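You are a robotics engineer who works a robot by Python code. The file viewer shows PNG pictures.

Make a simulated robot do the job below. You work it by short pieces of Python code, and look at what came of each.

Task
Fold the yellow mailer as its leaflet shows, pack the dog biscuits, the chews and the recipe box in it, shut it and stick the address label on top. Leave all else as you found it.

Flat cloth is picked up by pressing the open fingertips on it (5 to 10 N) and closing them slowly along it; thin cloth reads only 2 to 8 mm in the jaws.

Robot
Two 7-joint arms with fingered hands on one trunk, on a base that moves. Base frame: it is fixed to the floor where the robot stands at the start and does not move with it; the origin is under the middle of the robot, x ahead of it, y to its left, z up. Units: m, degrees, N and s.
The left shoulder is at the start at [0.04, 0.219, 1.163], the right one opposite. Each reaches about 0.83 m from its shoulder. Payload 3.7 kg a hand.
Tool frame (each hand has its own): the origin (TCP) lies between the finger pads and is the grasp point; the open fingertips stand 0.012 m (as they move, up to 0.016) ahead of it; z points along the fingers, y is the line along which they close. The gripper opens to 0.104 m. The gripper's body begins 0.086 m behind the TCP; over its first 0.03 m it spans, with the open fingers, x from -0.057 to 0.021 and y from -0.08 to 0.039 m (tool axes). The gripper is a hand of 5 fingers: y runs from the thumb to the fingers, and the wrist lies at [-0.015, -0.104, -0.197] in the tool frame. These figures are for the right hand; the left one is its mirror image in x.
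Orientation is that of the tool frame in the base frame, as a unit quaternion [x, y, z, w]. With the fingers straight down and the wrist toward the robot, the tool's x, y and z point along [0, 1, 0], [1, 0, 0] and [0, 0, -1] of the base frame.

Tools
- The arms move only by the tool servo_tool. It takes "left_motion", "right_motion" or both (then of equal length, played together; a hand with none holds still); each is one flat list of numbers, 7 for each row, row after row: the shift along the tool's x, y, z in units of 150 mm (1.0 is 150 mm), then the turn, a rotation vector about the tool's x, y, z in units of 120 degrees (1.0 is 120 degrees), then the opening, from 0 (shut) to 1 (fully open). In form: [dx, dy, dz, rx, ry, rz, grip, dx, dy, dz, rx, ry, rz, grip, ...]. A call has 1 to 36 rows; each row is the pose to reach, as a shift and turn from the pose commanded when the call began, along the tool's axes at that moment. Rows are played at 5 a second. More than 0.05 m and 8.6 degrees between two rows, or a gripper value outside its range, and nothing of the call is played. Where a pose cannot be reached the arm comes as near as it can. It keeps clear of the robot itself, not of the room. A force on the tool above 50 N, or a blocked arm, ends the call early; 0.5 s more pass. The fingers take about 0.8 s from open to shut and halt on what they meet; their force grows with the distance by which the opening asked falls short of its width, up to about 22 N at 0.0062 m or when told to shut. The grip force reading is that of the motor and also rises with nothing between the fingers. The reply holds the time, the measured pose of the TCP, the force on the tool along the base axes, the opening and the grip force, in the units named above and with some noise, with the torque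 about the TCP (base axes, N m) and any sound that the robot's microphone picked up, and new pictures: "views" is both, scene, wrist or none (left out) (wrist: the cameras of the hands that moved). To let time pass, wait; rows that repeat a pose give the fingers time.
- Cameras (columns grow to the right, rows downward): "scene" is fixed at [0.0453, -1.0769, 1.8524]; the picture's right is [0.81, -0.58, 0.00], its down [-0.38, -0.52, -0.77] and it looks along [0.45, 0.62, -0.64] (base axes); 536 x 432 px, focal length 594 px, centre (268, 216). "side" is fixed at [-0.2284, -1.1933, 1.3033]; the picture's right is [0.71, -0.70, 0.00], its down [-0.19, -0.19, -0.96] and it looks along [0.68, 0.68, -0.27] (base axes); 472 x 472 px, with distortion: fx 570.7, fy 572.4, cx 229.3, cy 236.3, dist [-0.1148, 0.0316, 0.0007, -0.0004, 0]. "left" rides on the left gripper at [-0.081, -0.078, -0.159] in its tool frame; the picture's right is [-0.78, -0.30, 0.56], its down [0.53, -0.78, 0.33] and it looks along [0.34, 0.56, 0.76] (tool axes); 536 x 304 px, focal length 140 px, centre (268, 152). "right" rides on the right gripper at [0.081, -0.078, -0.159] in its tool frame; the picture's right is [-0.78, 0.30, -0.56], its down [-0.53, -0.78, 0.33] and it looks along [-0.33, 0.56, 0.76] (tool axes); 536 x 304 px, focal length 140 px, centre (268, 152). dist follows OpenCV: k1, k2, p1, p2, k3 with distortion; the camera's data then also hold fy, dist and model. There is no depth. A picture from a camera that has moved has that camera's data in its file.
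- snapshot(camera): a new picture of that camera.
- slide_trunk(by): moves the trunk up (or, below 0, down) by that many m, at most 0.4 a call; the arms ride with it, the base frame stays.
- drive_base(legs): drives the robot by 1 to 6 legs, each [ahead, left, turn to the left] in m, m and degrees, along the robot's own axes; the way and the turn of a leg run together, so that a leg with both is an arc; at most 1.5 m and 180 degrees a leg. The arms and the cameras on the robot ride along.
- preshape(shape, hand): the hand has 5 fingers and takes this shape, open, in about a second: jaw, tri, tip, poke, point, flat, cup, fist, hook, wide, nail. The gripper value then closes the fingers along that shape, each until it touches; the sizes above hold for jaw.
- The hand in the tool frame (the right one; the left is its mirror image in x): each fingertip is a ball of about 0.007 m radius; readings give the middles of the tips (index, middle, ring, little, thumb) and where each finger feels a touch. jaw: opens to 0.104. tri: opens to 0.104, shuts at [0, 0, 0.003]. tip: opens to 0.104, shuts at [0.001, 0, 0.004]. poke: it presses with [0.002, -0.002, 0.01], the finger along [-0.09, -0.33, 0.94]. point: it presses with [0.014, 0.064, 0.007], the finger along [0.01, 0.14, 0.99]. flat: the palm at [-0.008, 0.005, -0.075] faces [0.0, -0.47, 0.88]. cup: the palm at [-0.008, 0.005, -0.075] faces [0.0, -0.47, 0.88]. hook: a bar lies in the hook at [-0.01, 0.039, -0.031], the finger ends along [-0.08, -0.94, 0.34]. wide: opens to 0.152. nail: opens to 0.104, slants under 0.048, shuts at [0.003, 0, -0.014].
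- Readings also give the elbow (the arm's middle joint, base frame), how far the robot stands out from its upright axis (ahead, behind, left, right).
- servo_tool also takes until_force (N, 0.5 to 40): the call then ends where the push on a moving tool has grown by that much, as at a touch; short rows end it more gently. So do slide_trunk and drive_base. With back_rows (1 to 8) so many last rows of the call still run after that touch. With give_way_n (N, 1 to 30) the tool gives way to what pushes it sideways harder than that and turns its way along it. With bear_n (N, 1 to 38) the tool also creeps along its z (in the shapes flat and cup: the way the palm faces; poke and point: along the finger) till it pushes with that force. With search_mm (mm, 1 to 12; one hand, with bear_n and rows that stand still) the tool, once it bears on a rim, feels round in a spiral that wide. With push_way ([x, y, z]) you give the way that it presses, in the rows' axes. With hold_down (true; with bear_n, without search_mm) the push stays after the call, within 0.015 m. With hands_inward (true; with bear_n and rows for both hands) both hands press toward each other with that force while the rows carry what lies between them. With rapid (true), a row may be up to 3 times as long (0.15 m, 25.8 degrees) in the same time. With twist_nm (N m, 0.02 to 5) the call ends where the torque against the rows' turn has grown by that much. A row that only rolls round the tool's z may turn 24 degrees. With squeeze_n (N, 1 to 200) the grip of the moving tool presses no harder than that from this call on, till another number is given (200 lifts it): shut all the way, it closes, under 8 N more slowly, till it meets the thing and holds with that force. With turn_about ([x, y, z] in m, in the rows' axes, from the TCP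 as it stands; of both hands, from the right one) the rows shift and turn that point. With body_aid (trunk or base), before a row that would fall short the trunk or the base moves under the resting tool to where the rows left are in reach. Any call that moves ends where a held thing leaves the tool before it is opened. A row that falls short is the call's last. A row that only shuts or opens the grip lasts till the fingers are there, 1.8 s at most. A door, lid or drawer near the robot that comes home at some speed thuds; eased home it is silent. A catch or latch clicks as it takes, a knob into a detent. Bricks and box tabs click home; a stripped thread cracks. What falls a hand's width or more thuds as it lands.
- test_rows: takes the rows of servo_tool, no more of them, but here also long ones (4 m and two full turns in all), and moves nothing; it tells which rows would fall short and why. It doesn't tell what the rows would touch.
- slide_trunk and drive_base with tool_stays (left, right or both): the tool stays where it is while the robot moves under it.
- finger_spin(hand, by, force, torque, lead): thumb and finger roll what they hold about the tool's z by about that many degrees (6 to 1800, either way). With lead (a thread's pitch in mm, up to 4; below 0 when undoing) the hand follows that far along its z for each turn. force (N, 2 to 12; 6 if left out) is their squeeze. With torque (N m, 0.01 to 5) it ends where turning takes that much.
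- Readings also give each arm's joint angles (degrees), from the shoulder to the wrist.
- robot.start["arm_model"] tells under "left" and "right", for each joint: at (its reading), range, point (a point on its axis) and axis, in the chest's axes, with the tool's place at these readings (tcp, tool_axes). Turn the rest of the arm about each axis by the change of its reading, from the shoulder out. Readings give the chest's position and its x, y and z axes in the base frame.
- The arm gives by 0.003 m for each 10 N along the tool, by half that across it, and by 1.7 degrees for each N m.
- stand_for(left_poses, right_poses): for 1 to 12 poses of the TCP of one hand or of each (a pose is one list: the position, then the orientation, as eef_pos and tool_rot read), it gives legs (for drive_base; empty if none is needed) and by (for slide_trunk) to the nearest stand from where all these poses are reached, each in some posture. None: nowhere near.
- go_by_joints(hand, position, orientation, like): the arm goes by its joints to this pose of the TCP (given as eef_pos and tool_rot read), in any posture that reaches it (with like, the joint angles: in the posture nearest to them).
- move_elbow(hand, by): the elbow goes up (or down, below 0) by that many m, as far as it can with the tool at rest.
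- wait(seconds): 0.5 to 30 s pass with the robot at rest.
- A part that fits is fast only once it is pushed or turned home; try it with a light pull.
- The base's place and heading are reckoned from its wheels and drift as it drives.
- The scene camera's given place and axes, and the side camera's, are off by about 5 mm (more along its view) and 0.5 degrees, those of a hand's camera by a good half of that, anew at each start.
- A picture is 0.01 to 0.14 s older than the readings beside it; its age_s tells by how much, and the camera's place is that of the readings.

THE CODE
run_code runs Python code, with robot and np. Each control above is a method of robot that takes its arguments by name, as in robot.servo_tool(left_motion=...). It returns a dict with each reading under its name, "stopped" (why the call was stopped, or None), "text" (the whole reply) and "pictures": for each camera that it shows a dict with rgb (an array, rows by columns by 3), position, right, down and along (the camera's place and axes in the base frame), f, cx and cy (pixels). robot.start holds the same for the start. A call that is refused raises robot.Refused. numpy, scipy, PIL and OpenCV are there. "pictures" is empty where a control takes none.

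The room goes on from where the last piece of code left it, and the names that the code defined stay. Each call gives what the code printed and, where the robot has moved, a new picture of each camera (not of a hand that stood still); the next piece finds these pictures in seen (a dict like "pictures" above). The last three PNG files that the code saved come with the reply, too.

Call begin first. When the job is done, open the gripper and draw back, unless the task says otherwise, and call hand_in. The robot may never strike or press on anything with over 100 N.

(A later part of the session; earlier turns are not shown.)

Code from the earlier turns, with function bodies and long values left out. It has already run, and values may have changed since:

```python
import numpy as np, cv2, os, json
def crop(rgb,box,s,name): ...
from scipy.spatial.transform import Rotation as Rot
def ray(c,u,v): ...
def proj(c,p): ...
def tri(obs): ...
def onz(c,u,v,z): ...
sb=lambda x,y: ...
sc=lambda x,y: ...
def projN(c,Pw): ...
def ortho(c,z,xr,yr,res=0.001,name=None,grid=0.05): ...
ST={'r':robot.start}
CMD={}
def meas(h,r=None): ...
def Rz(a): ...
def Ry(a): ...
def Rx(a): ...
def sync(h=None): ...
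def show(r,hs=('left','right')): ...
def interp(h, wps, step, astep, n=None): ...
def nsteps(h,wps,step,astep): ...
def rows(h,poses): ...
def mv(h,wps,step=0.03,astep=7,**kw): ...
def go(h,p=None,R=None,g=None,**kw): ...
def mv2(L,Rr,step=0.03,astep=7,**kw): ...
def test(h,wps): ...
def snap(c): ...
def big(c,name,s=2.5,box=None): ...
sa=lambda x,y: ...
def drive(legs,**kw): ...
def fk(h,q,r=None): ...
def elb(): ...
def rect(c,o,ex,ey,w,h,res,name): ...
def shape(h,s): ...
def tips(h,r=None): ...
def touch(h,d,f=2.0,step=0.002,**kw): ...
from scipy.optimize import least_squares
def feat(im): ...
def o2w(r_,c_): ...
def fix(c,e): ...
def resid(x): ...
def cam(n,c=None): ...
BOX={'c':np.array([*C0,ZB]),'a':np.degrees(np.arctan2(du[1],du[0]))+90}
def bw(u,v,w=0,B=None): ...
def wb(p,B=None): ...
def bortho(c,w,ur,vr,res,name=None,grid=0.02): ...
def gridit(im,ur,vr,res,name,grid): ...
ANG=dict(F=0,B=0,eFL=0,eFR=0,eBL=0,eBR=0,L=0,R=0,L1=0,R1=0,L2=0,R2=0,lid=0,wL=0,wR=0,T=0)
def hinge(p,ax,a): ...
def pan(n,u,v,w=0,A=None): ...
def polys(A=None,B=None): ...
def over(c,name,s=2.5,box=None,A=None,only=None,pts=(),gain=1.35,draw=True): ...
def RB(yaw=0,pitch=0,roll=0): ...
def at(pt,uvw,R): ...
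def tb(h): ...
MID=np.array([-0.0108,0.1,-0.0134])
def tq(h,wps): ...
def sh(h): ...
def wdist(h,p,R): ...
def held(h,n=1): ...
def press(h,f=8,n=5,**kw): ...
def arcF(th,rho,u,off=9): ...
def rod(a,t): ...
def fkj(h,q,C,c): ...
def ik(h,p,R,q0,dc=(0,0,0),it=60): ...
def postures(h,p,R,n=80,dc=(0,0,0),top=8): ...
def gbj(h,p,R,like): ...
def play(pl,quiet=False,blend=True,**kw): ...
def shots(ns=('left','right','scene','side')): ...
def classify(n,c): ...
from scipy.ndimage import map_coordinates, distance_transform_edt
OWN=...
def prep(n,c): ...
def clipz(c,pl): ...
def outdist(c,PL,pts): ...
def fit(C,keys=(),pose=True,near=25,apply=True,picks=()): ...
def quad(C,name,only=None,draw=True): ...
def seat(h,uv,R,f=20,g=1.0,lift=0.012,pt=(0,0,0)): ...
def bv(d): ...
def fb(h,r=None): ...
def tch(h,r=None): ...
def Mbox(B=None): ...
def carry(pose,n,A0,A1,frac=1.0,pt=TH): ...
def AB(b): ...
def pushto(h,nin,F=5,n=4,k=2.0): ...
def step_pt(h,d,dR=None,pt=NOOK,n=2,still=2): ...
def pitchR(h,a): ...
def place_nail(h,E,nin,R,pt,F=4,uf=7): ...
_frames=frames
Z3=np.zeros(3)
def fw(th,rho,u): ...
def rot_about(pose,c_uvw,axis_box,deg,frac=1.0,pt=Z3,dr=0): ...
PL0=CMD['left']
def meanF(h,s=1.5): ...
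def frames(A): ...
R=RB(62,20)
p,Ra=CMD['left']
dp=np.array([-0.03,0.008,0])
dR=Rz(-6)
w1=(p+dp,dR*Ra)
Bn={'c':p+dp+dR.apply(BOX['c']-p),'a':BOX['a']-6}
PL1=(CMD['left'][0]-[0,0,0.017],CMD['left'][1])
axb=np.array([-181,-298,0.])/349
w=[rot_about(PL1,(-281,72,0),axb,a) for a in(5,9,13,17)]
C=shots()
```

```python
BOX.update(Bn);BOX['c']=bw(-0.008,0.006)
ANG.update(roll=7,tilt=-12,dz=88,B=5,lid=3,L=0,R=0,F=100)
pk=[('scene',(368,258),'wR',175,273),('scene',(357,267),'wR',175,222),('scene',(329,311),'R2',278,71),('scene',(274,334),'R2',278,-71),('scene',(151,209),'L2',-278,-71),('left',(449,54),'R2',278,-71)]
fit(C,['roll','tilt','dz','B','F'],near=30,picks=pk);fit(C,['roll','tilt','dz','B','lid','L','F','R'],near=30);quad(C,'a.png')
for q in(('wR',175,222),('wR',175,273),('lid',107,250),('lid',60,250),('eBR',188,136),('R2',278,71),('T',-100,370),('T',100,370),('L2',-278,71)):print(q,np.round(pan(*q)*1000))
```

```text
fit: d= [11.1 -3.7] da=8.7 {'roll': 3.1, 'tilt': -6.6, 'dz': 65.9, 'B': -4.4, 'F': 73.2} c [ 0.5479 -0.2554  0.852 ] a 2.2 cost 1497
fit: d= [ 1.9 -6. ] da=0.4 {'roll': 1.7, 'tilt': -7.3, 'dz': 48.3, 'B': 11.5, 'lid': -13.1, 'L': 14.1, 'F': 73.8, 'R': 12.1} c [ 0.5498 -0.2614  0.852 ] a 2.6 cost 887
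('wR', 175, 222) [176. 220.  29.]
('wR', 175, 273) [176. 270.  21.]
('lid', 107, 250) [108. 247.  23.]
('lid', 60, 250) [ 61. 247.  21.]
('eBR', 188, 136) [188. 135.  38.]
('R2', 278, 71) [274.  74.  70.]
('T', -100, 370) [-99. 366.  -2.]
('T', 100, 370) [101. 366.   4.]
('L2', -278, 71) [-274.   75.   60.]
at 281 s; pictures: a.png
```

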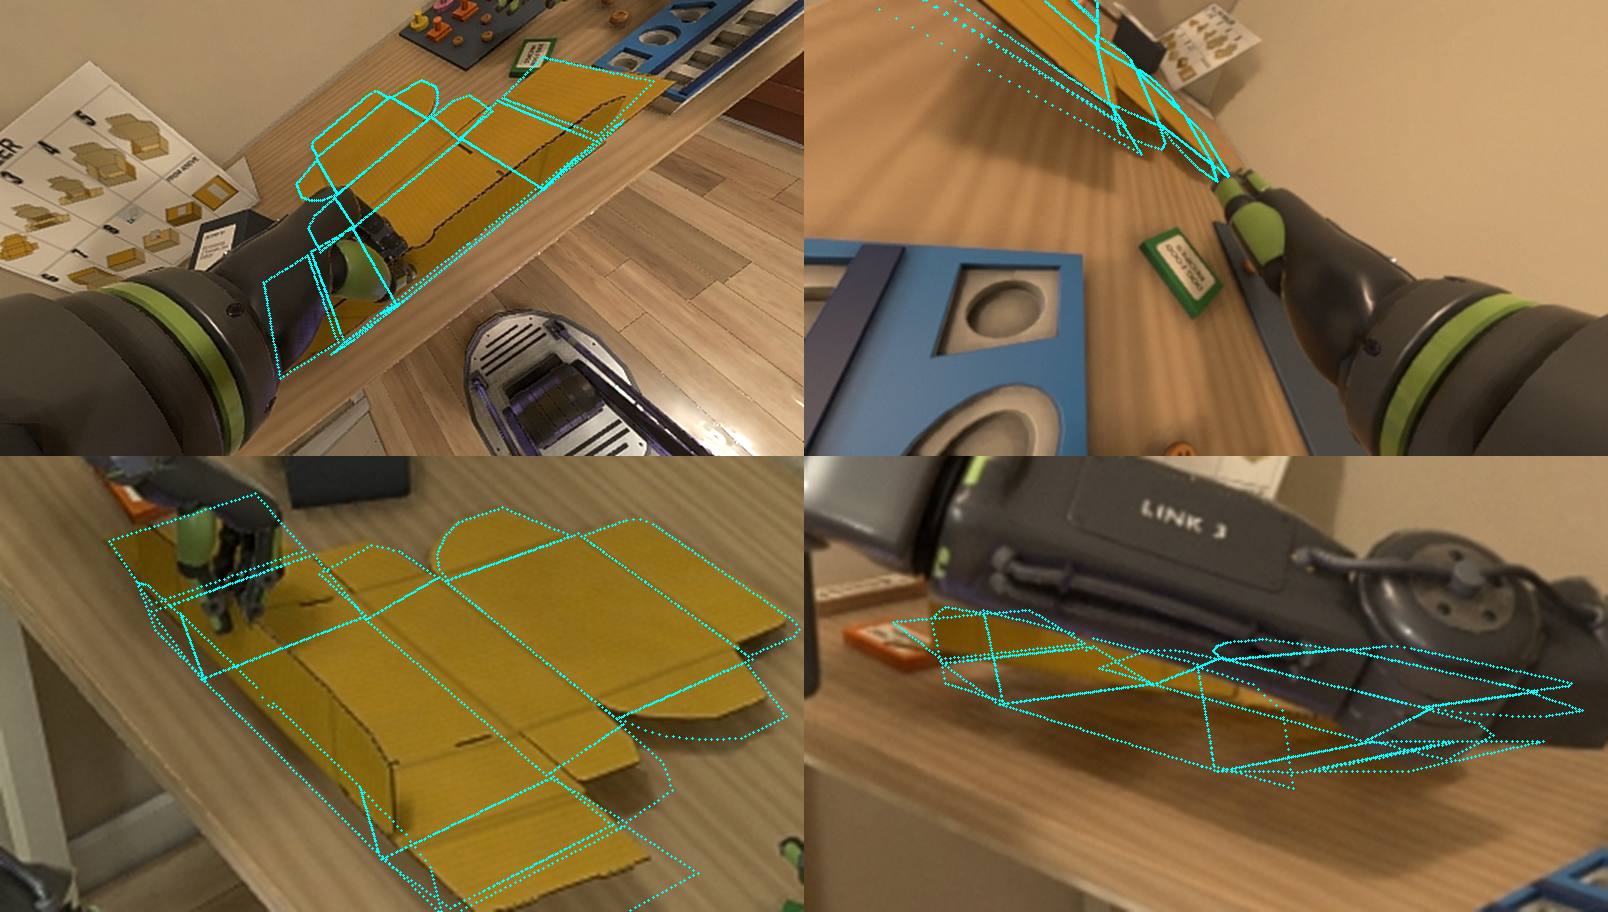

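```python
def fitp(C,picks,keys,pose=True,reg=0.05):
    def unpack(x):
        A=dict(ANG);B=dict(BOX)
        if pose:B={'c':BOX['c']+[x[0]/1000,x[1]/1000,0],'a':BOX['a']+x[2]/3}
        for i,k in enumerate(keys):A[k]=ANG[k]+x[3+i]
        return A,B
    def f(x):
        A,B=unpack(x);return np.concatenate([x*reg]+[proj(C[n],bw(*pan(pn,pu,pv,0,A),B=B))-uv for n,uv,pn,pu,pv in picks])
    s=least_squares(f,np.zeros(3+len(keys)),diff_step=None);A,B=unpack(s.x);ANG.update(A);BOX.update(B)
    print('fitp',{k:round(float(A[k]),1) for k in keys},B,np.round(s.fun[3+len(keys):],1))
def prep(n,c):
    y,rg,s=classify(n,c)
    Y=(y>0.58)&(rg>0.07)&(rg<0.285*y)&(s>105);Bg=((y<0.50)&(s>185))|((y<0.58)&(y>0.3)&(rg>0.33*y)&(s>125))
    if n in('left','right'):
        m=np.zeros(y.shape,np.uint8);o=OWN.copy()
        if n=='right':o[:,0]=536-o[:,0]
        cv2.fillPoly(m,[o.astype(np.int32)],1);Bg&=m==0
    Y=cv2.morphologyEx(Y.astype(np.uint8),cv2.MORPH_OPEN,np.ones((3,3),np.uint8))>0
    Bg=cv2.morphologyEx(Bg.astype(np.uint8),cv2.MORPH_OPEN,np.ones((3,3),np.uint8))>0
    dt=np.maximum(distance_transform_edt(Bg)-0.3,0)
    edge=Y&~(cv2.erode(Y.astype(np.uint8),np.ones((3,3),np.uint8))>0)
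    v,u=np.nonzero(edge);return dt,np.stack([u,v],-1).astype(float)
BOX.update(Bn);ANG.update(roll=7,tilt=-12,dz=88,B=5,lid=3,L=0,R=0,F=100)
pk=[('scene',(368,258),'wR',175,273),('scene',(357,267),'wR',175,222),('scene',(329,311),'R2',278,71),('scene',(274,334),'R2',278,-71),('scene',(151,209),'L2',-278,-71),('left',(449,54),'R2',278,-71),('left',(371,42),'R2',278,71),('left',(417,65),'eFR',188,-136),('scene',(244,283),'eFR',188,-136)]
fitp(C,pk,['roll','tilt','dz','B','F']);quad(C,'b.png')
fit(C,['roll','tilt','dz','B','lid','L','F','R'],near=10);quad(C,'a.png')
for q in(('wR',175,222),('wR',175,273),('lid',107,250),('lid',60,250),('eBR',188,136),('R2',278,71),('T',-100,370),('T',100,370),('L2',-278,71)):print(q,np.round(pan(*q)*1000))
```

```text
fitp {'roll': 7.5, 'tilt': -13.2, 'dz': 83.6, 'B': 6.1, 'F': 78.9} {'c': array([ 0.5518, -0.2318,  0.852 ]), 'a': np.float64(-1.8007676488370779)} [ 2.8  0.7 -3.2 -0.8  1.1  3.6 -1.9 -0.6 -0.5 -0.4  1.2 -0.1 -4.1 -2.8 -1.  -0.7 -1.6  2.1]
fit: d= [-5.2 -0.2] da=1.3 {'roll': 6.6, 'tilt': -13.0, 'dz': 84.8, 'B': 2.9, 'lid': 1.8, 'L': -0.7, 'F': 85.0, 'R': 0.4} c [ 0.5466 -0.232   0.852 ] a -0.5 cost 43
('wR', 175, 222) [181. 216.  47.]
('wR', 175, 273) [181. 267.  40.]
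('lid', 107, 250) [113. 244.  36.]
('lid', 60, 250) [ 67. 244.  30.]
('eBR', 188, 136) [192. 131.  62.]
('R2', 278, 71) [280.  67.  85.]
('T', -100, 370) [-90. 363.  -6.]
('T', 100, 370) [108. 363.  17.]
('L2', -278, 71) [-272.   67.   18.]
at 281 s; pictures: b.png, a.png
```

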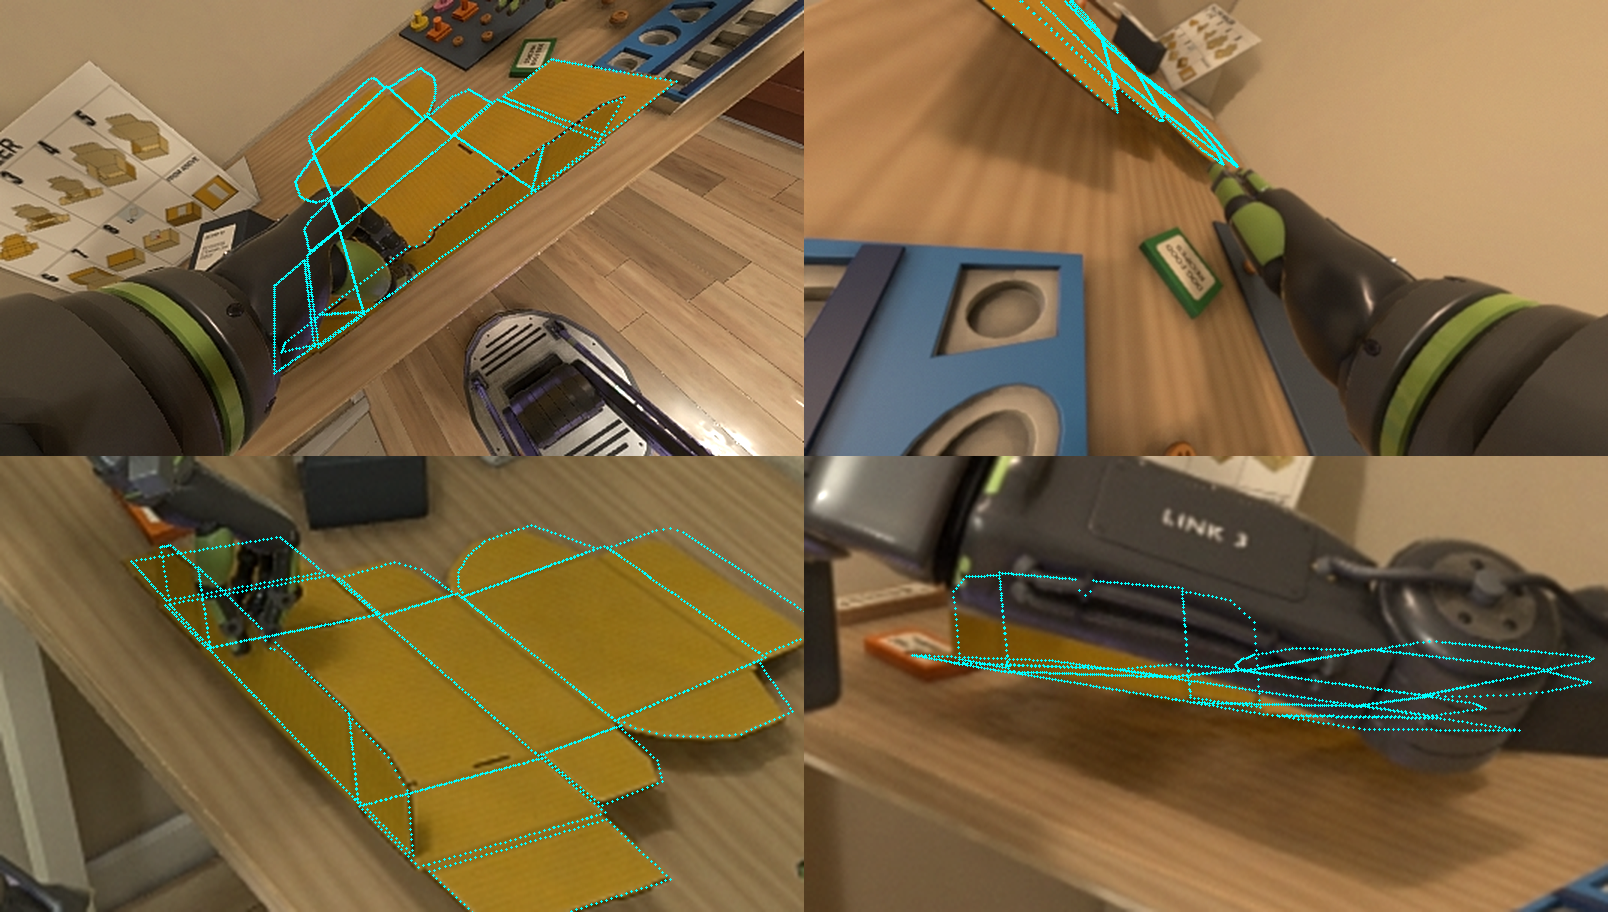

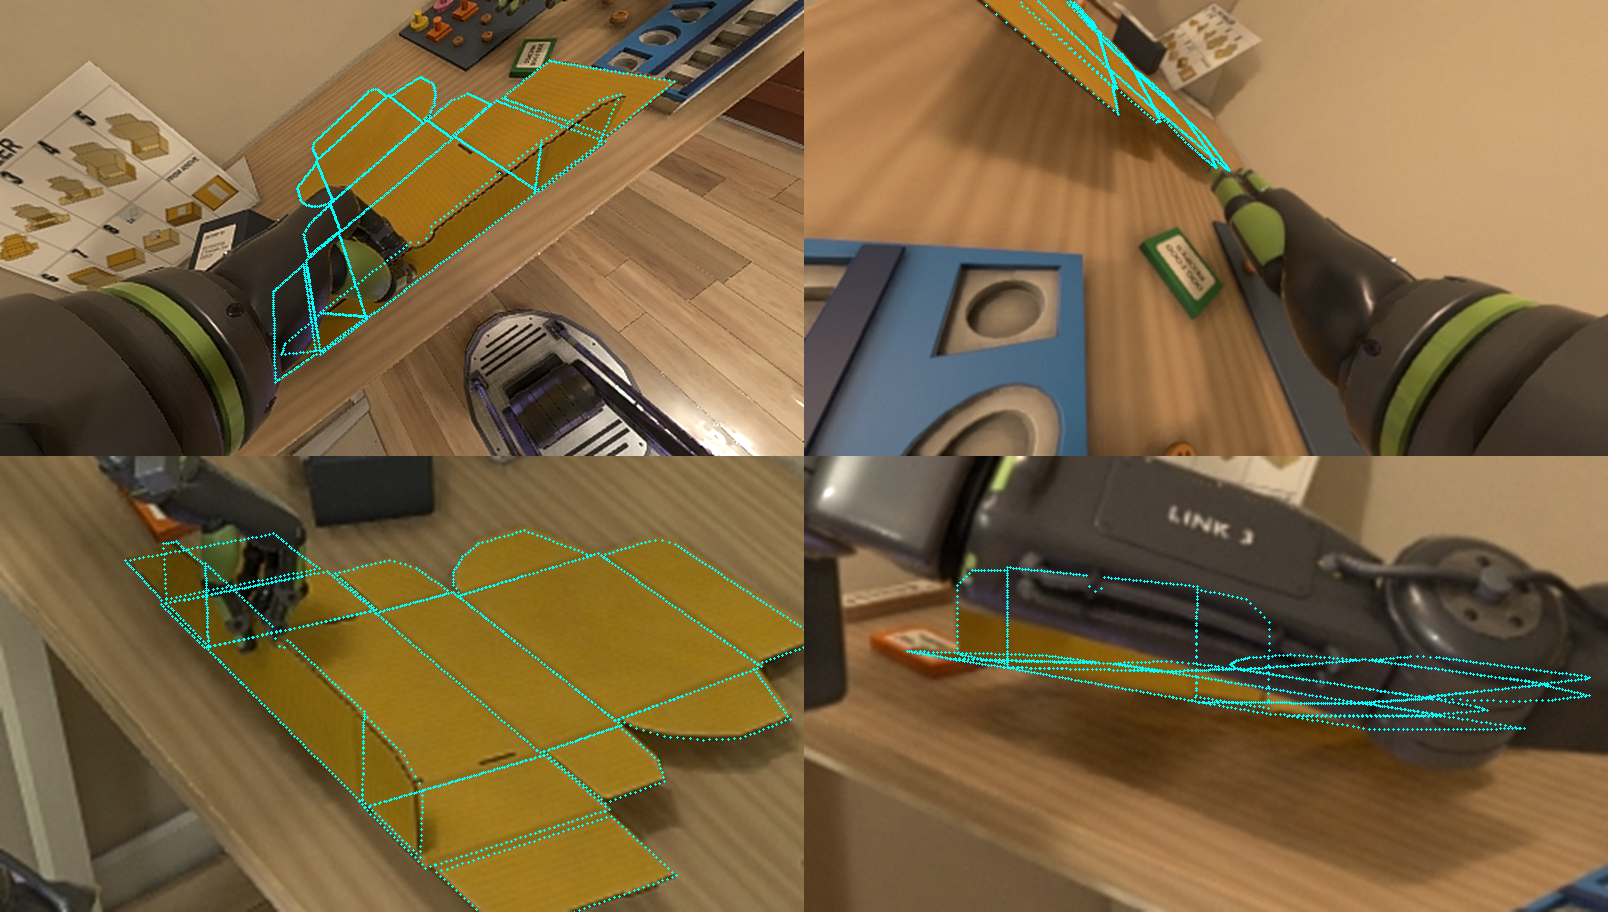

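```python
p,Ra=CMD['left']
w=[(p+[-0.02,0,0.028],Rot.from_rotvec(bv([0,-1,0])*np.radians(7))*Ra)];print(tq('left',w))
r=mv('left',w,step=0.006,astep=2,views='none',blend=False)
BOX['c']=BOX['c']+[-0.017,0.006,0];ANG.update(roll=13,dz=117,tilt=-16.5)
C=shots();fit(C,['roll','tilt','dz','B','F'],near=20);fit(C,['roll','tilt','dz','B','lid','L','F','R'],near=10);quad(C,'a.png')
for q in(('wR',175,222),('wR',175,273),('lid',107,250),('lid',60,250),('eBR',188,136),('R2',278,71),('T',-100,370),('T',100,370),('L2',-278,71)):print(q,np.round(pan(*q)*1000))
```

```text
every row is in reach
t=282.9 stop=None
 l p=[ 0.4555 -0.1939  1.0168] dp=[ 0.5  0.4 -0.1] dA=0.4 F=[0.0, -0.2, -0.4] T=[0.04, -0.03, 0.01] w=0.0000 gf=22.2
  | left_touch: [[-0.0046, 0.0029, 0.0037], [0.011, -0.0003, 0.0036], [0.027, -0.0044, 0.0006], -, [0.0014, -0.0017, 0.0021]]
  | left joints allow a turn about the tool's z of: [230.0, -100.0]
fit: d= [-5.  -9.5] da=1.2 {'roll': 12.2, 'tilt': -16.1, 'dz': 117.2, 'B': 3.2, 'F': 79.5} c [ 0.5245 -0.2355  0.852 ] a 0.6 cost 81
fit: d= [-0.  -0.1] da=0.0 {'roll': 12.2, 'tilt': -16.1, 'dz': 117.3, 'B': 3.2, 'lid': 1.8, 'L': -0.5, 'F': 79.4, 'R': 0.4} c [ 0.5245 -0.2356  0.852 ] a 0.7 cost 81
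('wR', 175, 222) [187. 213.  83.]
('wR', 175, 273) [189. 263.  73.]
('lid', 107, 250) [121. 240.  63.]
('lid', 60, 250) [ 75. 240.  53.]
('eBR', 188, 136) [196. 128. 102.]
('R2', 278, 71) [280.  65. 137.]
('T', -100, 370) [-76. 358.  -3.]
('T', 100, 370) [119. 358.  39.]
('L2', -278, 71) [-263.   65.   17.]
at 283 s; pictures: scene, left, side, a.png
```

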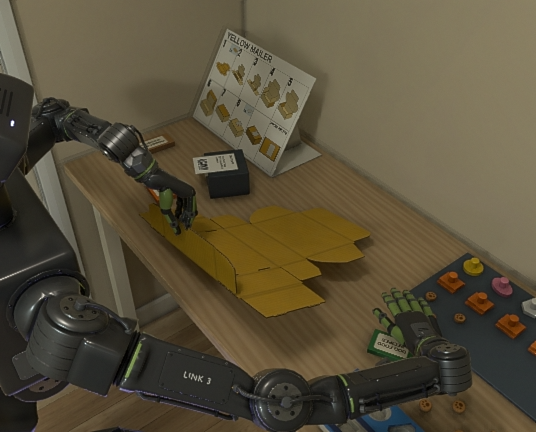

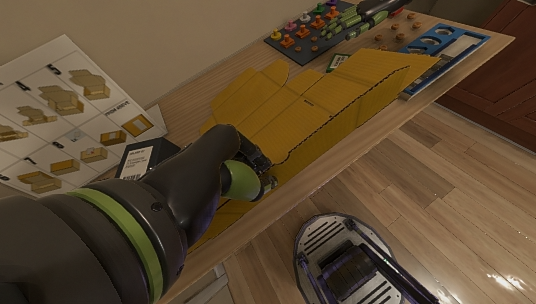

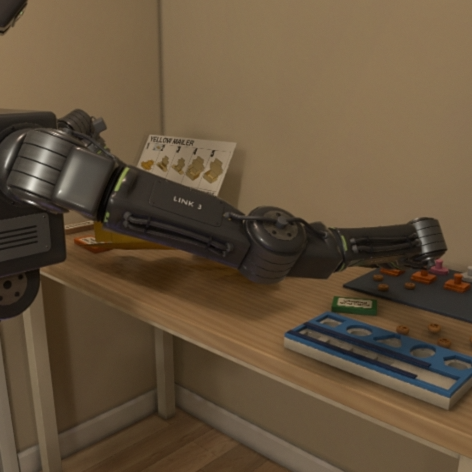

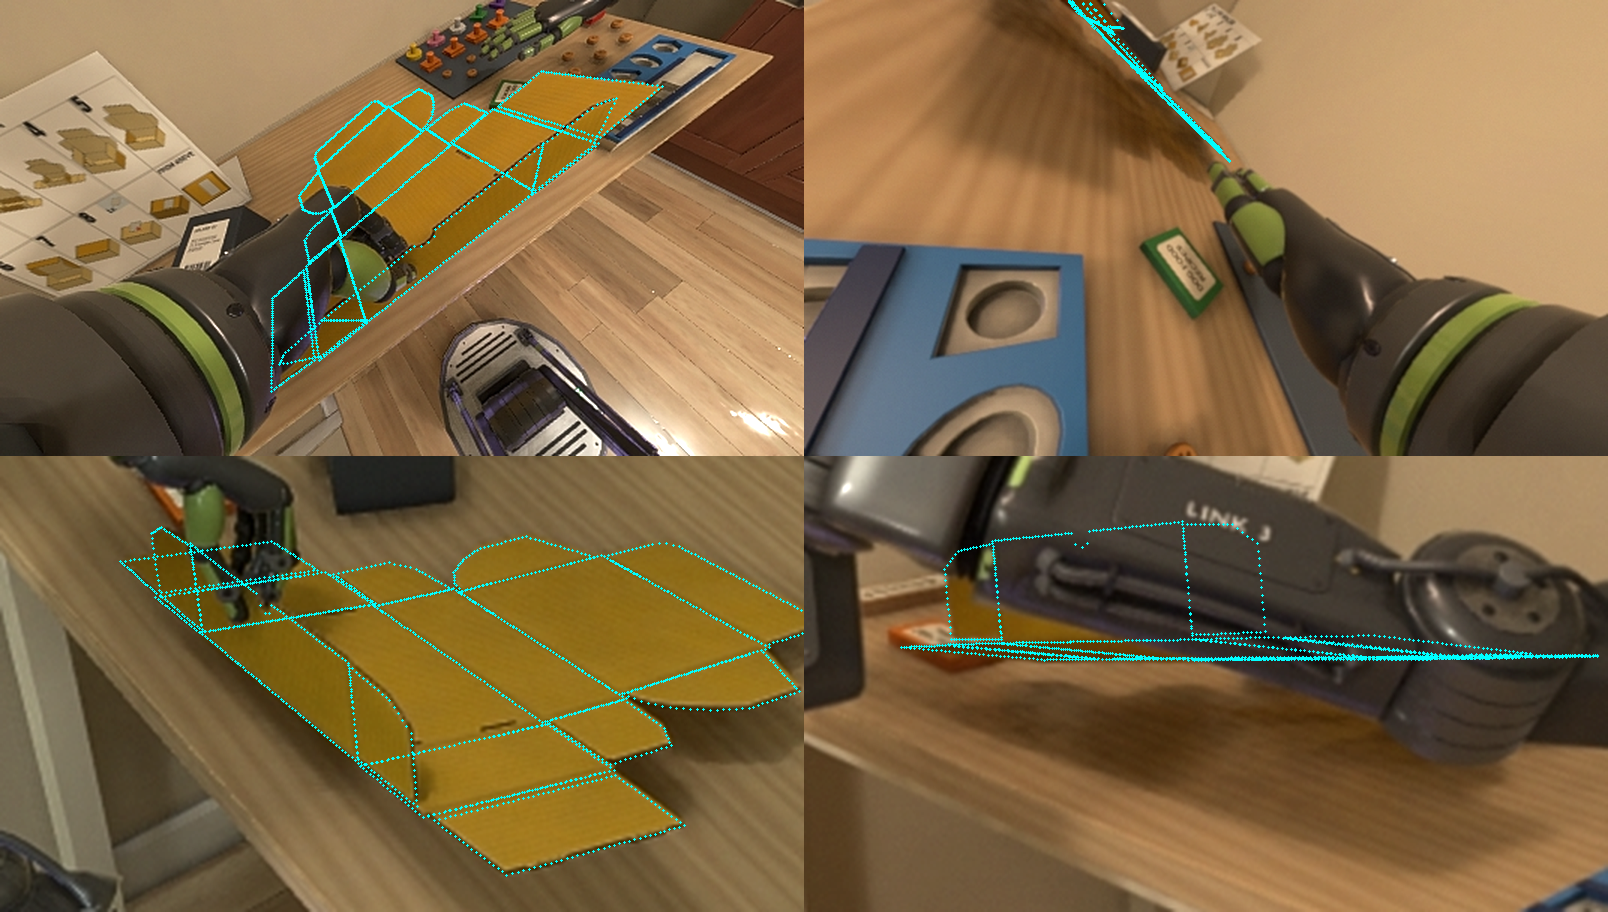

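```python
def hand_sph(h,tp=None):
    tp=np.array(tp if tp is not None else ST['r'][h+'_fingertips']);m=np.array([1 if h=='right' else -1,1,1]);S_=[]
    add=lambda n,p,r_:S_.append((n,np.array(p)*m,r_))
    add('wrist',(-0.015,-0.104,-0.197),0.048);add('fl',(-0.015,-0.071,-0.153),0.036);add('fl',(-0.015,-0.05,-0.127),0.032)
    for x in(0.0,-0.03):add('palm',(x,-0.02,-0.105),0.022);add('palm',(x,0.008,-0.093),0.018)
    add('cam',(0.081,-0.078,-0.159),0.026);add('stalk',(0.045,-0.085,-0.17),0.012)
    for i,x in enumerate((0.006,-0.012,-0.029,-0.046)):
        k=np.array([x,0.03,-0.088]);t=tp[i]*m;d=np.linalg.norm(t-k);b=np.sqrt(max(0,0.048**2-(d/2)**2))
        n=np.cross([1,0,0],k-t);n/=np.linalg.norm(n);n=n*np.sign(n[1]+n[2]*0.5);mid=(k+t)/2+n*b*0.85
        for a in(0,.5):add('f%d'%i,k+(mid-k)*a,0.011)
        for a in(0,.33,.66):add('f%d'%i,mid+(t-mid)*a,0.009)
        add('t%d'%i,t,0.007)
    k=np.array([0.005,-0.035,-0.085]);t=tp[4]*m
    for a,r_ in((0,.02),(.3,.018),(.55,.011),(.78,.01)):add('th',k+(t-k)*a,r_)
    add('t4',t,0.007);return S_
def pdist(P3,pl):
    o=pl[0];n=np.cross(pl[1]-o,pl[2]-o);n/=np.linalg.norm(n);e1=(pl[1]-o)/np.linalg.norm(pl[1]-o);e2=np.cross(n,e1)
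    a=(pl-o)@np.array([e1,e2]).T;pts=(P3-o)@np.array([e1,e2]).T;hgt=(P3-o)@n
    b=np.roll(a,-1,0);e=b-a;d=pts[:,None]-a[None];t=np.clip((d*e).sum(-1)/(e*e).sum(-1),0,1);ds=np.linalg.norm(d-t[...,None]*e,axis=-1).min(1)
    cr=((a[:,1]>pts[:,1:])!=(b[:,1]>pts[:,1:]))&(pts[:,:1]<e[:,0]*(pts[:,1:]-a[:,1])/(e[:,1]+1e-12)+a[:,0])
    return np.hypot(np.where(cr.sum(1)%2==1,0,ds),hgt)
OBS={'recipe':((0.68,0.78),(-0.66,-0.55),0.872),'puzzle':((0.47,0.63),(-1.0,-0.595),0.89),'mat':((0.80,1.1),(-1.0,-0.51),0.90),'disp':((0.65,0.81),(-0.005,0.16),0.935),'chews':((0.55,0.62),(0.11,0.25),0.872),'table':((0.42,1.1),(-1.2,0.45),0.85)}
def clear(h,p,R,A=None,tp=None,lim=15,pr=True):
    S_=hand_sph(h,tp);P3=p+R.apply(np.array([s[1] for s in S_]));rr=np.array([s[2] for s in S_]);out={}
    for n,pl in polys(A).items():
        d=(pdist(P3,pl)-rr)*1000;i=d.argmin()
        if d[i]<lim:out[n]=(S_[i][0],int(round(d[i])))
    for n,(xr,yr,z) in OBS.items():
        q=np.stack([np.clip(P3[:,0],*xr),np.clip(P3[:,1],*yr),np.minimum(P3[:,2],z)],-1);d=(np.linalg.norm(P3-q,axis=1)-rr)*1000;i=d.argmin()
        if d[i]<lim:out[n]=(S_[i][0],int(round(d[i])))
    if pr:print(out)
    return out
R=RB(68,22)
w=[(at(MID,(260,205,60),R),R),(at(MID,(215,220,30),R),R),(at(MID,(170,228,26),R),R),(at(MID,(125,235,24),R),R)]
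print(tq('right',w),wdist('right',*w[-1]))
for x in w:clear('right',*x,lim=25)
```

```text
every row is in reach 0.5916993897754999
{}
{'recipe': ('th', 6), 'mat': ('f3', 21)}
{'wR': ('f0', 23), 'recipe': ('th', 5), 'table': ('th', 24)}
{'lid': ('f0', 21), 'R2': ('cam', 21), 'wR': ('f3', -7), 'table': ('th', 22)}
at 283 s; pictures: scene, side
```

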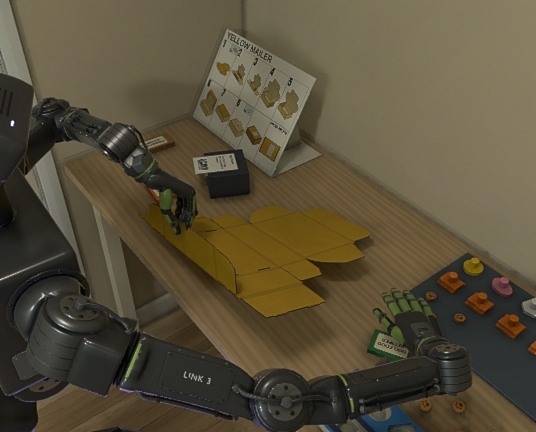

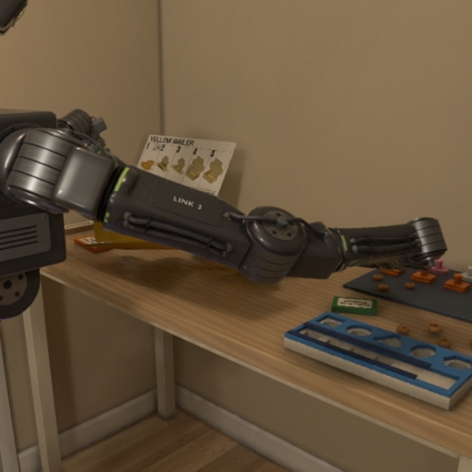

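```python
w=[(at(MID,(260,205,65),R),R),(at(MID,(215,220,45),R),R)]
mv('right',w,step=0.015,views='none',quiet=True)
w=[(at(MID,(170,228,38),R),R),(at(MID,(125,232,28),R),R)]
r=mv('right',w,step=0.005,views='none',until_force=4);print(tb('right'));elb()
C=shots();fit(C,['roll','tilt','dz','B','lid','F','wR'],near=10);quad(C,'a.png')
```

```text
t=290.3 stop=None
 r p=[ 0.716  -0.437   0.8315] dp=[-0.  -1.3  1.4] dA=0.2 F=[0.2, -0.5, -0.4] T=[-0.01, -0.04, -0.01] w=0.0960 gf=0.0
  | left_touch: [[-0.0034, 0.0025, 0.0039], [0.0104, 0.0006, 0.0053], [0.0269, -0.003, 0.0013], -, [0.002, -0.0026, 0.0029]]
  | right joints allow a turn about the tool's z of: [40.0, -10.0]
[[125.8 209.6  38.8]
 [122.6 233.6  36.7]
 [140.3 249.8  38.2]
 [172.3 261.2  41.3]
 [155.1 164.9  43.9]]
 elbows [0.3415, 0.1914, 1.1359] [0.3774, -0.5998, 1.0265] 
 qL [75.0, 50.2, -68.6, 136.5, 66.0, -75.7, 80.7] qR [53.4, 25.5, -40.0, 40.5, 104.7, -65.4, -83.1] trunk [-0.422, 0.05]
fit: d= [ 0.1 -0.2] da=-0.2 {'roll': 12.0, 'tilt': -15.8, 'dz': 117.0, 'B': 3.1, 'lid': 1.1, 'F': 79.6, 'wR': 0.7} c [ 0.5247 -0.2358  0.852 ] a 0.5 cost 33
at 290 s; pictures: scene, right, side, a.png
```

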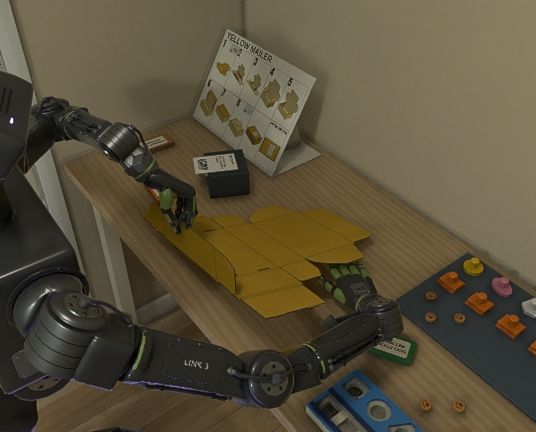

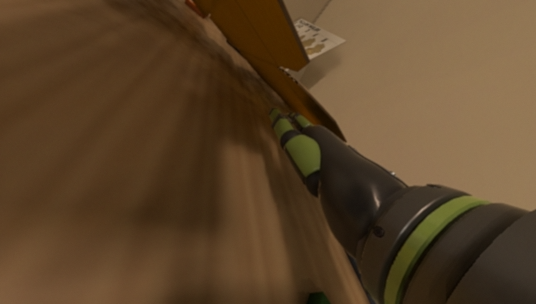

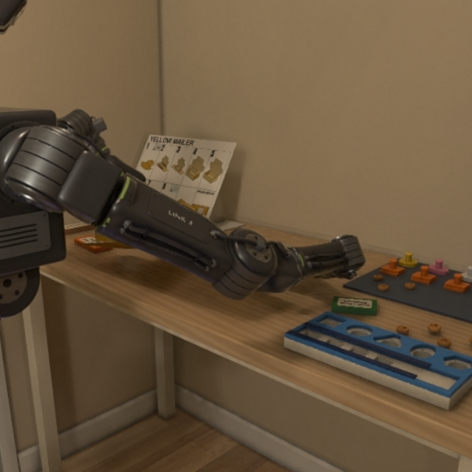

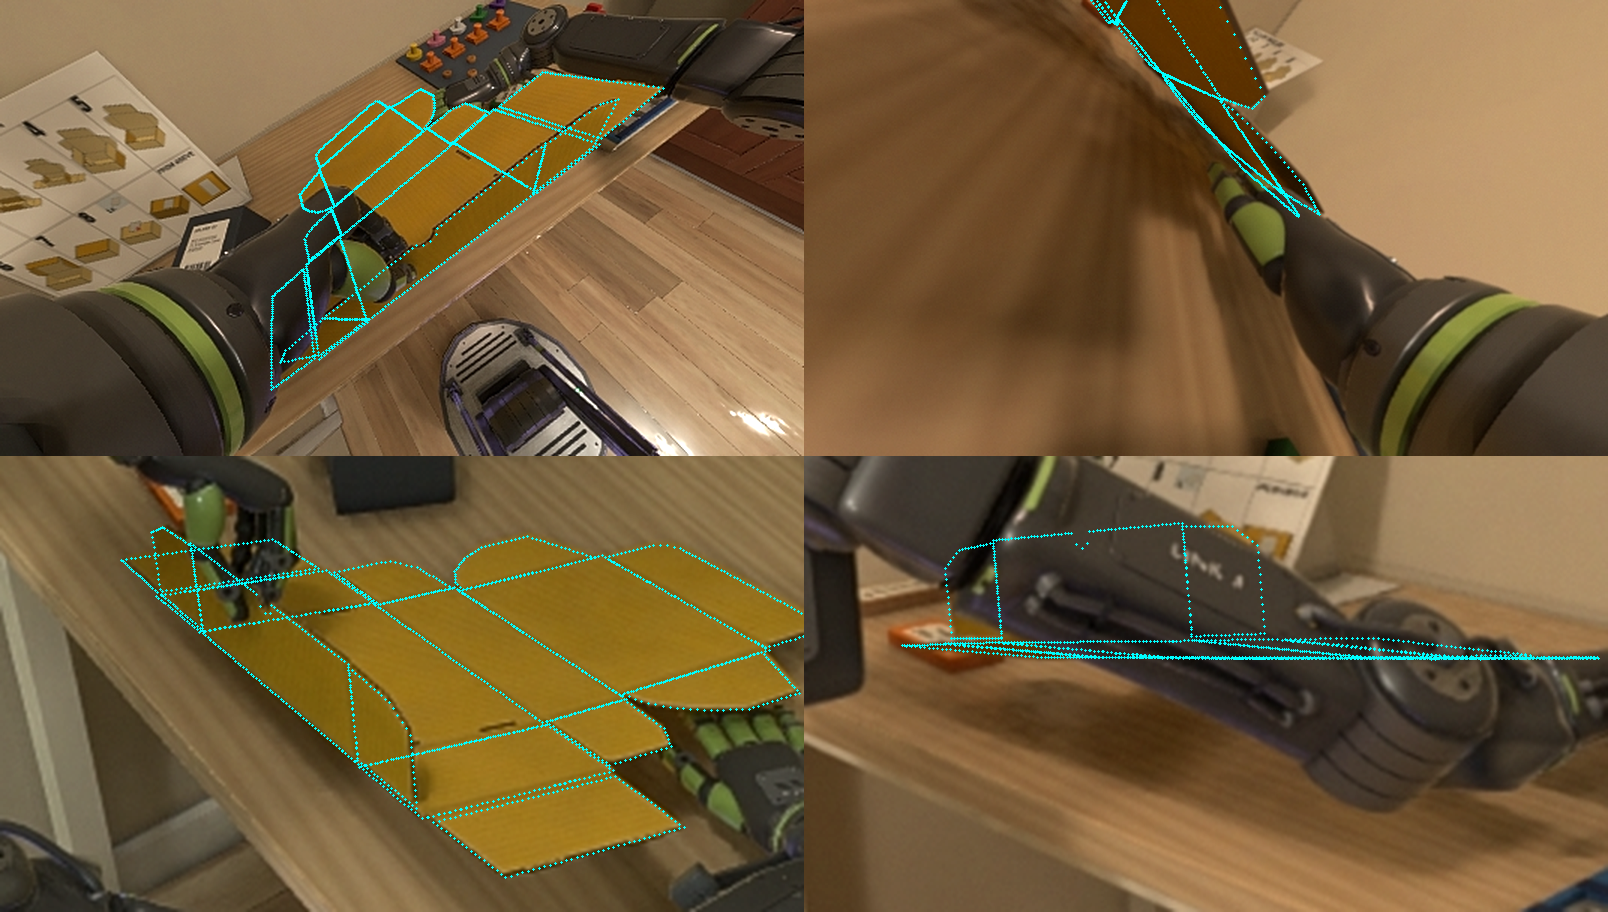

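```python
print(wb(meas('left')[0]),PL1[0],wb(tips('right').mean(0)),wb(meas('right')[0]+meas('right')[1].apply([0.081,-0.078,-0.159])))
for t in(0.25,0.5,0.75,1):
    A=dict(ANG,roll=12*(1-t),tilt=-16*(1-t)+10*t,dz=117*(1-t));clear('right',*meas('right'),A=A,lim=30)
p,Ra=CMD['left'];pe=np.array([0.458,-0.203,0.912]);Re=Rz(3)*PL1[1]
w=[(p+(pe-p)*0.5,Ra*Rot.from_rotvec((Ra.inv()*Re).as_rotvec()*0.5)),(pe,Re)];print(tq('left',w))
r=mv('left',w[:1],step=0.007,astep=2,views='none',blend=False,until_force=5);show(r,['right'])
ANG.update(roll=6,tilt=-3,dz=62,B=0,lid=0)
C=shots();fit(C,['roll','tilt','dz','B','F'],near=20);fit(C,['roll','tilt','dz','B','lid','F','wR'],near=10);quad(C,'a.png')
```

```text
[-0.0429 -0.0679  0.1659] [ 0.4575 -0.2169  0.907 ] [0.1422 0.2242 0.0398] [0.2946 0.0652 0.0977]
{'lid': ('t1', 21), 'R2': ('cam', -6), 'wR': ('f3', -5), 'recipe': ('fl', 30), 'table': ('th', 27)}
{'lid': ('t0', 23), 'eBR': ('t4', 21), 'R2': ('cam', -2), 'wR': ('f0', -7), 'recipe': ('fl', 30), 'table': ('th', 27)}
{'lid': ('t0', 22), 'eBR': ('t4', 13), 'R2': ('cam', 21), 'wR': ('f0', -5), 'recipe': ('fl', 30), 'table': ('th', 27)}
{'lid': ('t0', 19), 'eBR': ('t4', 13), 'wR': ('f0', -9), 'recipe': ('fl', 30), 'table': ('th', 27)}
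every row is in reach
t=292.9 stop=None
 l p=[ 0.4579 -0.1985  0.9644] dp=[ 1.4  0.2 -0.1] dA=0.3 F=[-0.5, 0.5, -0.1] T=[-0.06, -0.05, -0.02] w=0.0000 gf=22.2
  | left_touch: [[-0.0044, 0.0014, 0.0041], [0.0102, -0.0011, 0.0055], [0.0271, -0.0026, 0.0008], -, [0.0023, -0.0016, 0.0019]]
  | right_touch: [-, [-0.0104, 0.0786, -0.0612], -, -, -]
  | left joints allow a turn about the tool's z of: [250.0, -90.0]
t=292.9 stop=None
 r p=[ 0.7161 -0.4371  0.8313] dp=[ 0.1 -0.6  0.4] dA=0.2 F=[-0.1, 0.3, -0.9] T=[-0.01, 0.04, -0.02] w=0.0960 gf=0.2
  | left_touch: [[-0.0044, 0.0014, 0.0041], [0.0102, -0.0011, 0.0055], [0.0271, -0.0026, 0.0008], -, [0.0023, -0.0016, 0.0019]]
  | right_touch: [-, [-0.0104, 0.0786, -0.0612], -, -, -]
  | left joints allow a turn about the tool's z of: [250.0, -90.0]
fit: d= [ 8.1 -5. ] da=-0.6 {'roll': 9.4, 'tilt': -6.1, 'dz': 61.0, 'B': 3.1, 'F': 78.9} c [ 0.5327 -0.2408  0.852 ] a -0.1 cost 212
fit: d= [ 0.2 -0.3] da=0.0 {'roll': 9.3, 'tilt': -6.2, 'dz': 61.0, 'B': 3.1, 'lid': 0.0, 'F': 79.0, 'wR': 0.8} c [ 0.5329 -0.2411  0.852 ] a -0.1 cost 154
at 293 s; pictures: scene, left, side, a.png
```

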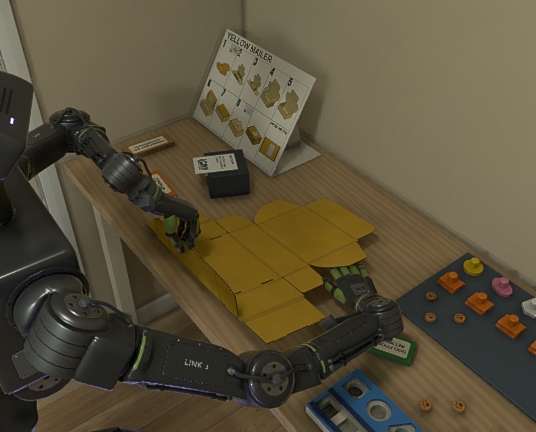

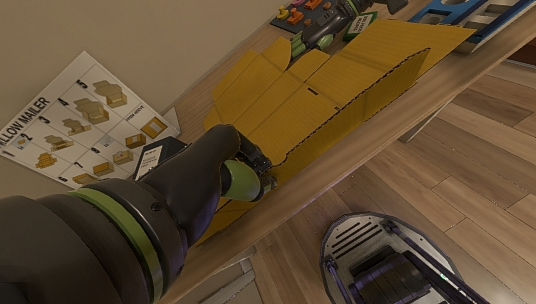

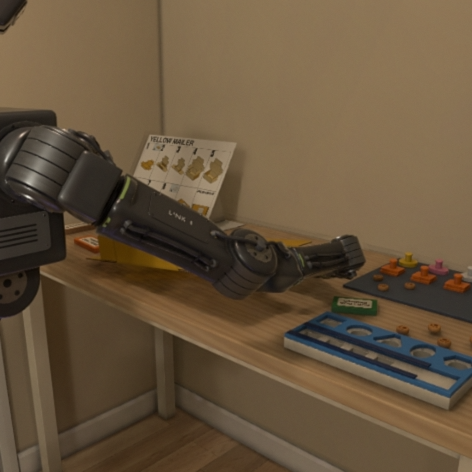

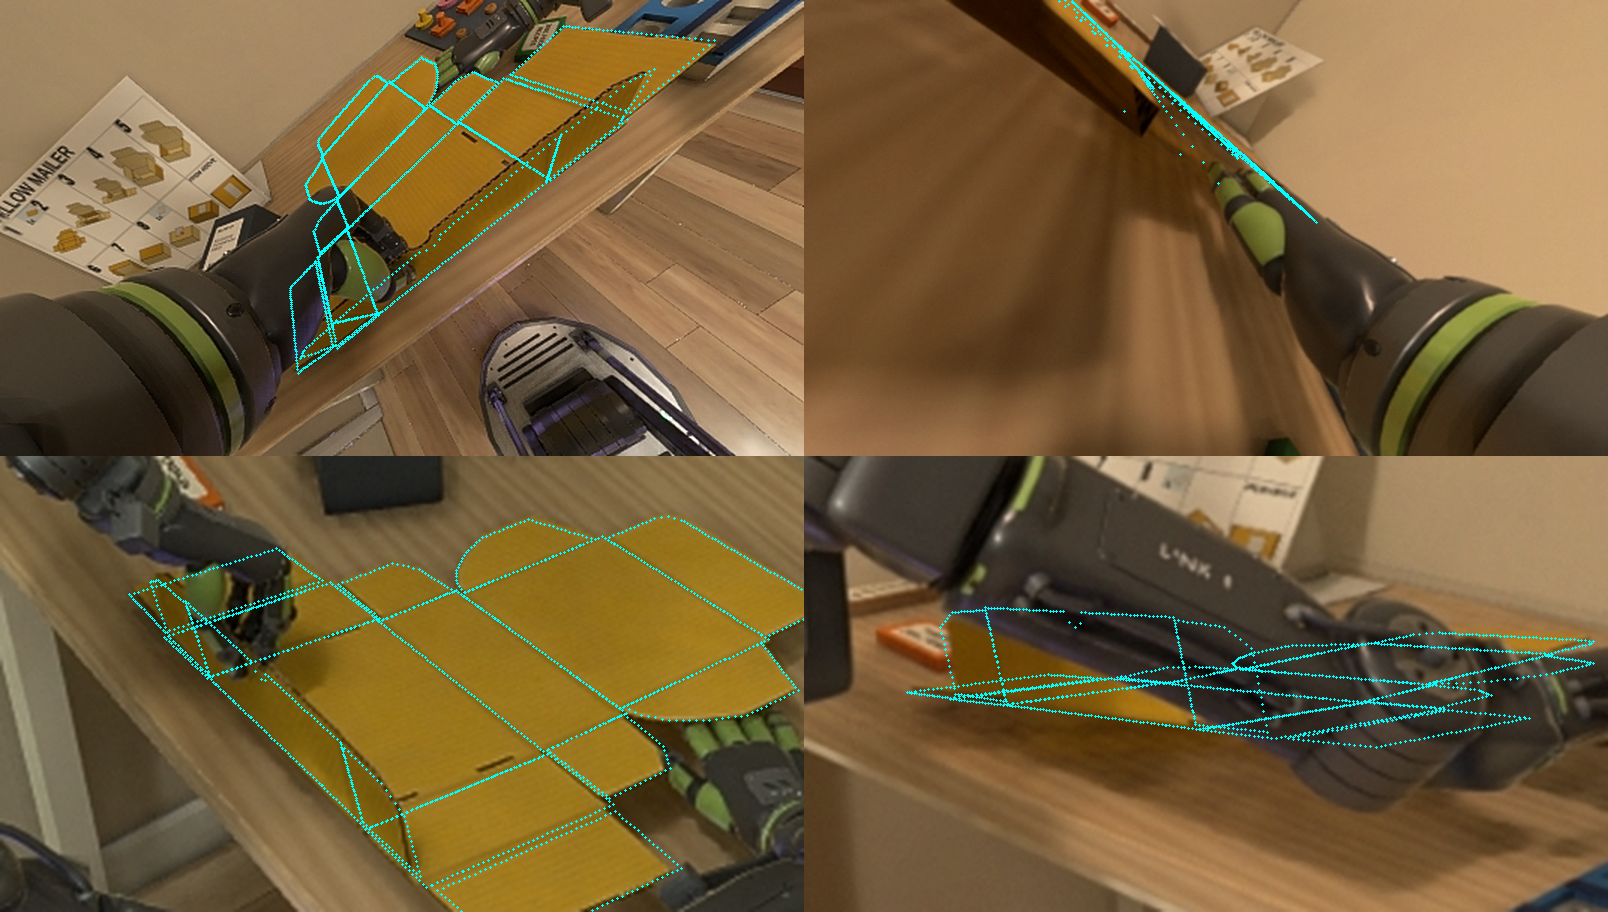

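```python
step_pt('right',[4,8,0],pt=Z3,n=3)
r=mv('left',w[1:]+[(pe+[0,0,-0.006],Re)],step=0.005,astep=2,views='none',blend=False,until_force=3);show(r,['right'])
ANG.update(roll=2,tilt=5,dz=5,B=5,lid=0,wR=5)
C=shots();fit(C,['roll','tilt','dz','B','F'],near=20);fit(C,['roll','tilt','dz','B','lid','F','wR','L','R'],near=10);quad(C,'a.png')
```

```text
t=297.2 stop=None
 l p=[ 0.4596 -0.2025  0.9055] dp=[ 1.6  0.5 -0.5] dA=0.5 F=[-0.2, -0.2, 1.0] T=[-0.05, -0.1, -0.02] w=0.0000 gf=22.2
  | left_touch: [[-0.0061, 0.0017, 0.005], [0.0109, 0.001, 0.005], [0.0268, -0.0026, 0.0009], -, [0.0008, -0.0017, 0.0032]]
  | right_touch: [[0.0135, 0.0804, -0.0525], -, -, -, -]
  | left joints allow a turn about the tool's z of: [250.0, -80.0]
t=297.2 stop=None
 r p=[ 0.7242 -0.441   0.8302] dp=[ 0.2 -0.5 -0.7] dA=0.2 F=[0.5, 0.0, -1.8] T=[-0.03, 0.01, -0.03] w=0.0960 gf=0.1
  | left_touch: [[-0.0061, 0.0017, 0.005], [0.0109, 0.001, 0.005], [0.0268, -0.0026, 0.0009], -, [0.0008, -0.0017, 0.0032]]
  | right_touch: [[0.0135, 0.0804, -0.0525], -, -, -, -]
  | left joints allow a turn about the tool's z of: [250.0, -80.0]
fit: d= [11.3  6.6] da=1.4 {'roll': -0.2, 'tilt': 9.3, 'dz': 1.2, 'B': 4.2, 'F': 84.7} c [ 0.5441 -0.2345  0.852 ] a 1.3 cost 94
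fit: d= [-0.4  0.4] da=-0.0 {'roll': 0.5, 'tilt': 9.6, 'dz': 1.3, 'B': 4.2, 'lid': -0.7, 'F': 86.4, 'wR': 3.5, 'L': 0.8, 'R': -2.0} c [ 0.5437 -0.2341  0.852 ] a 1.3 cost 68
at 297 s; pictures: scene, right, left, side, a.png
```

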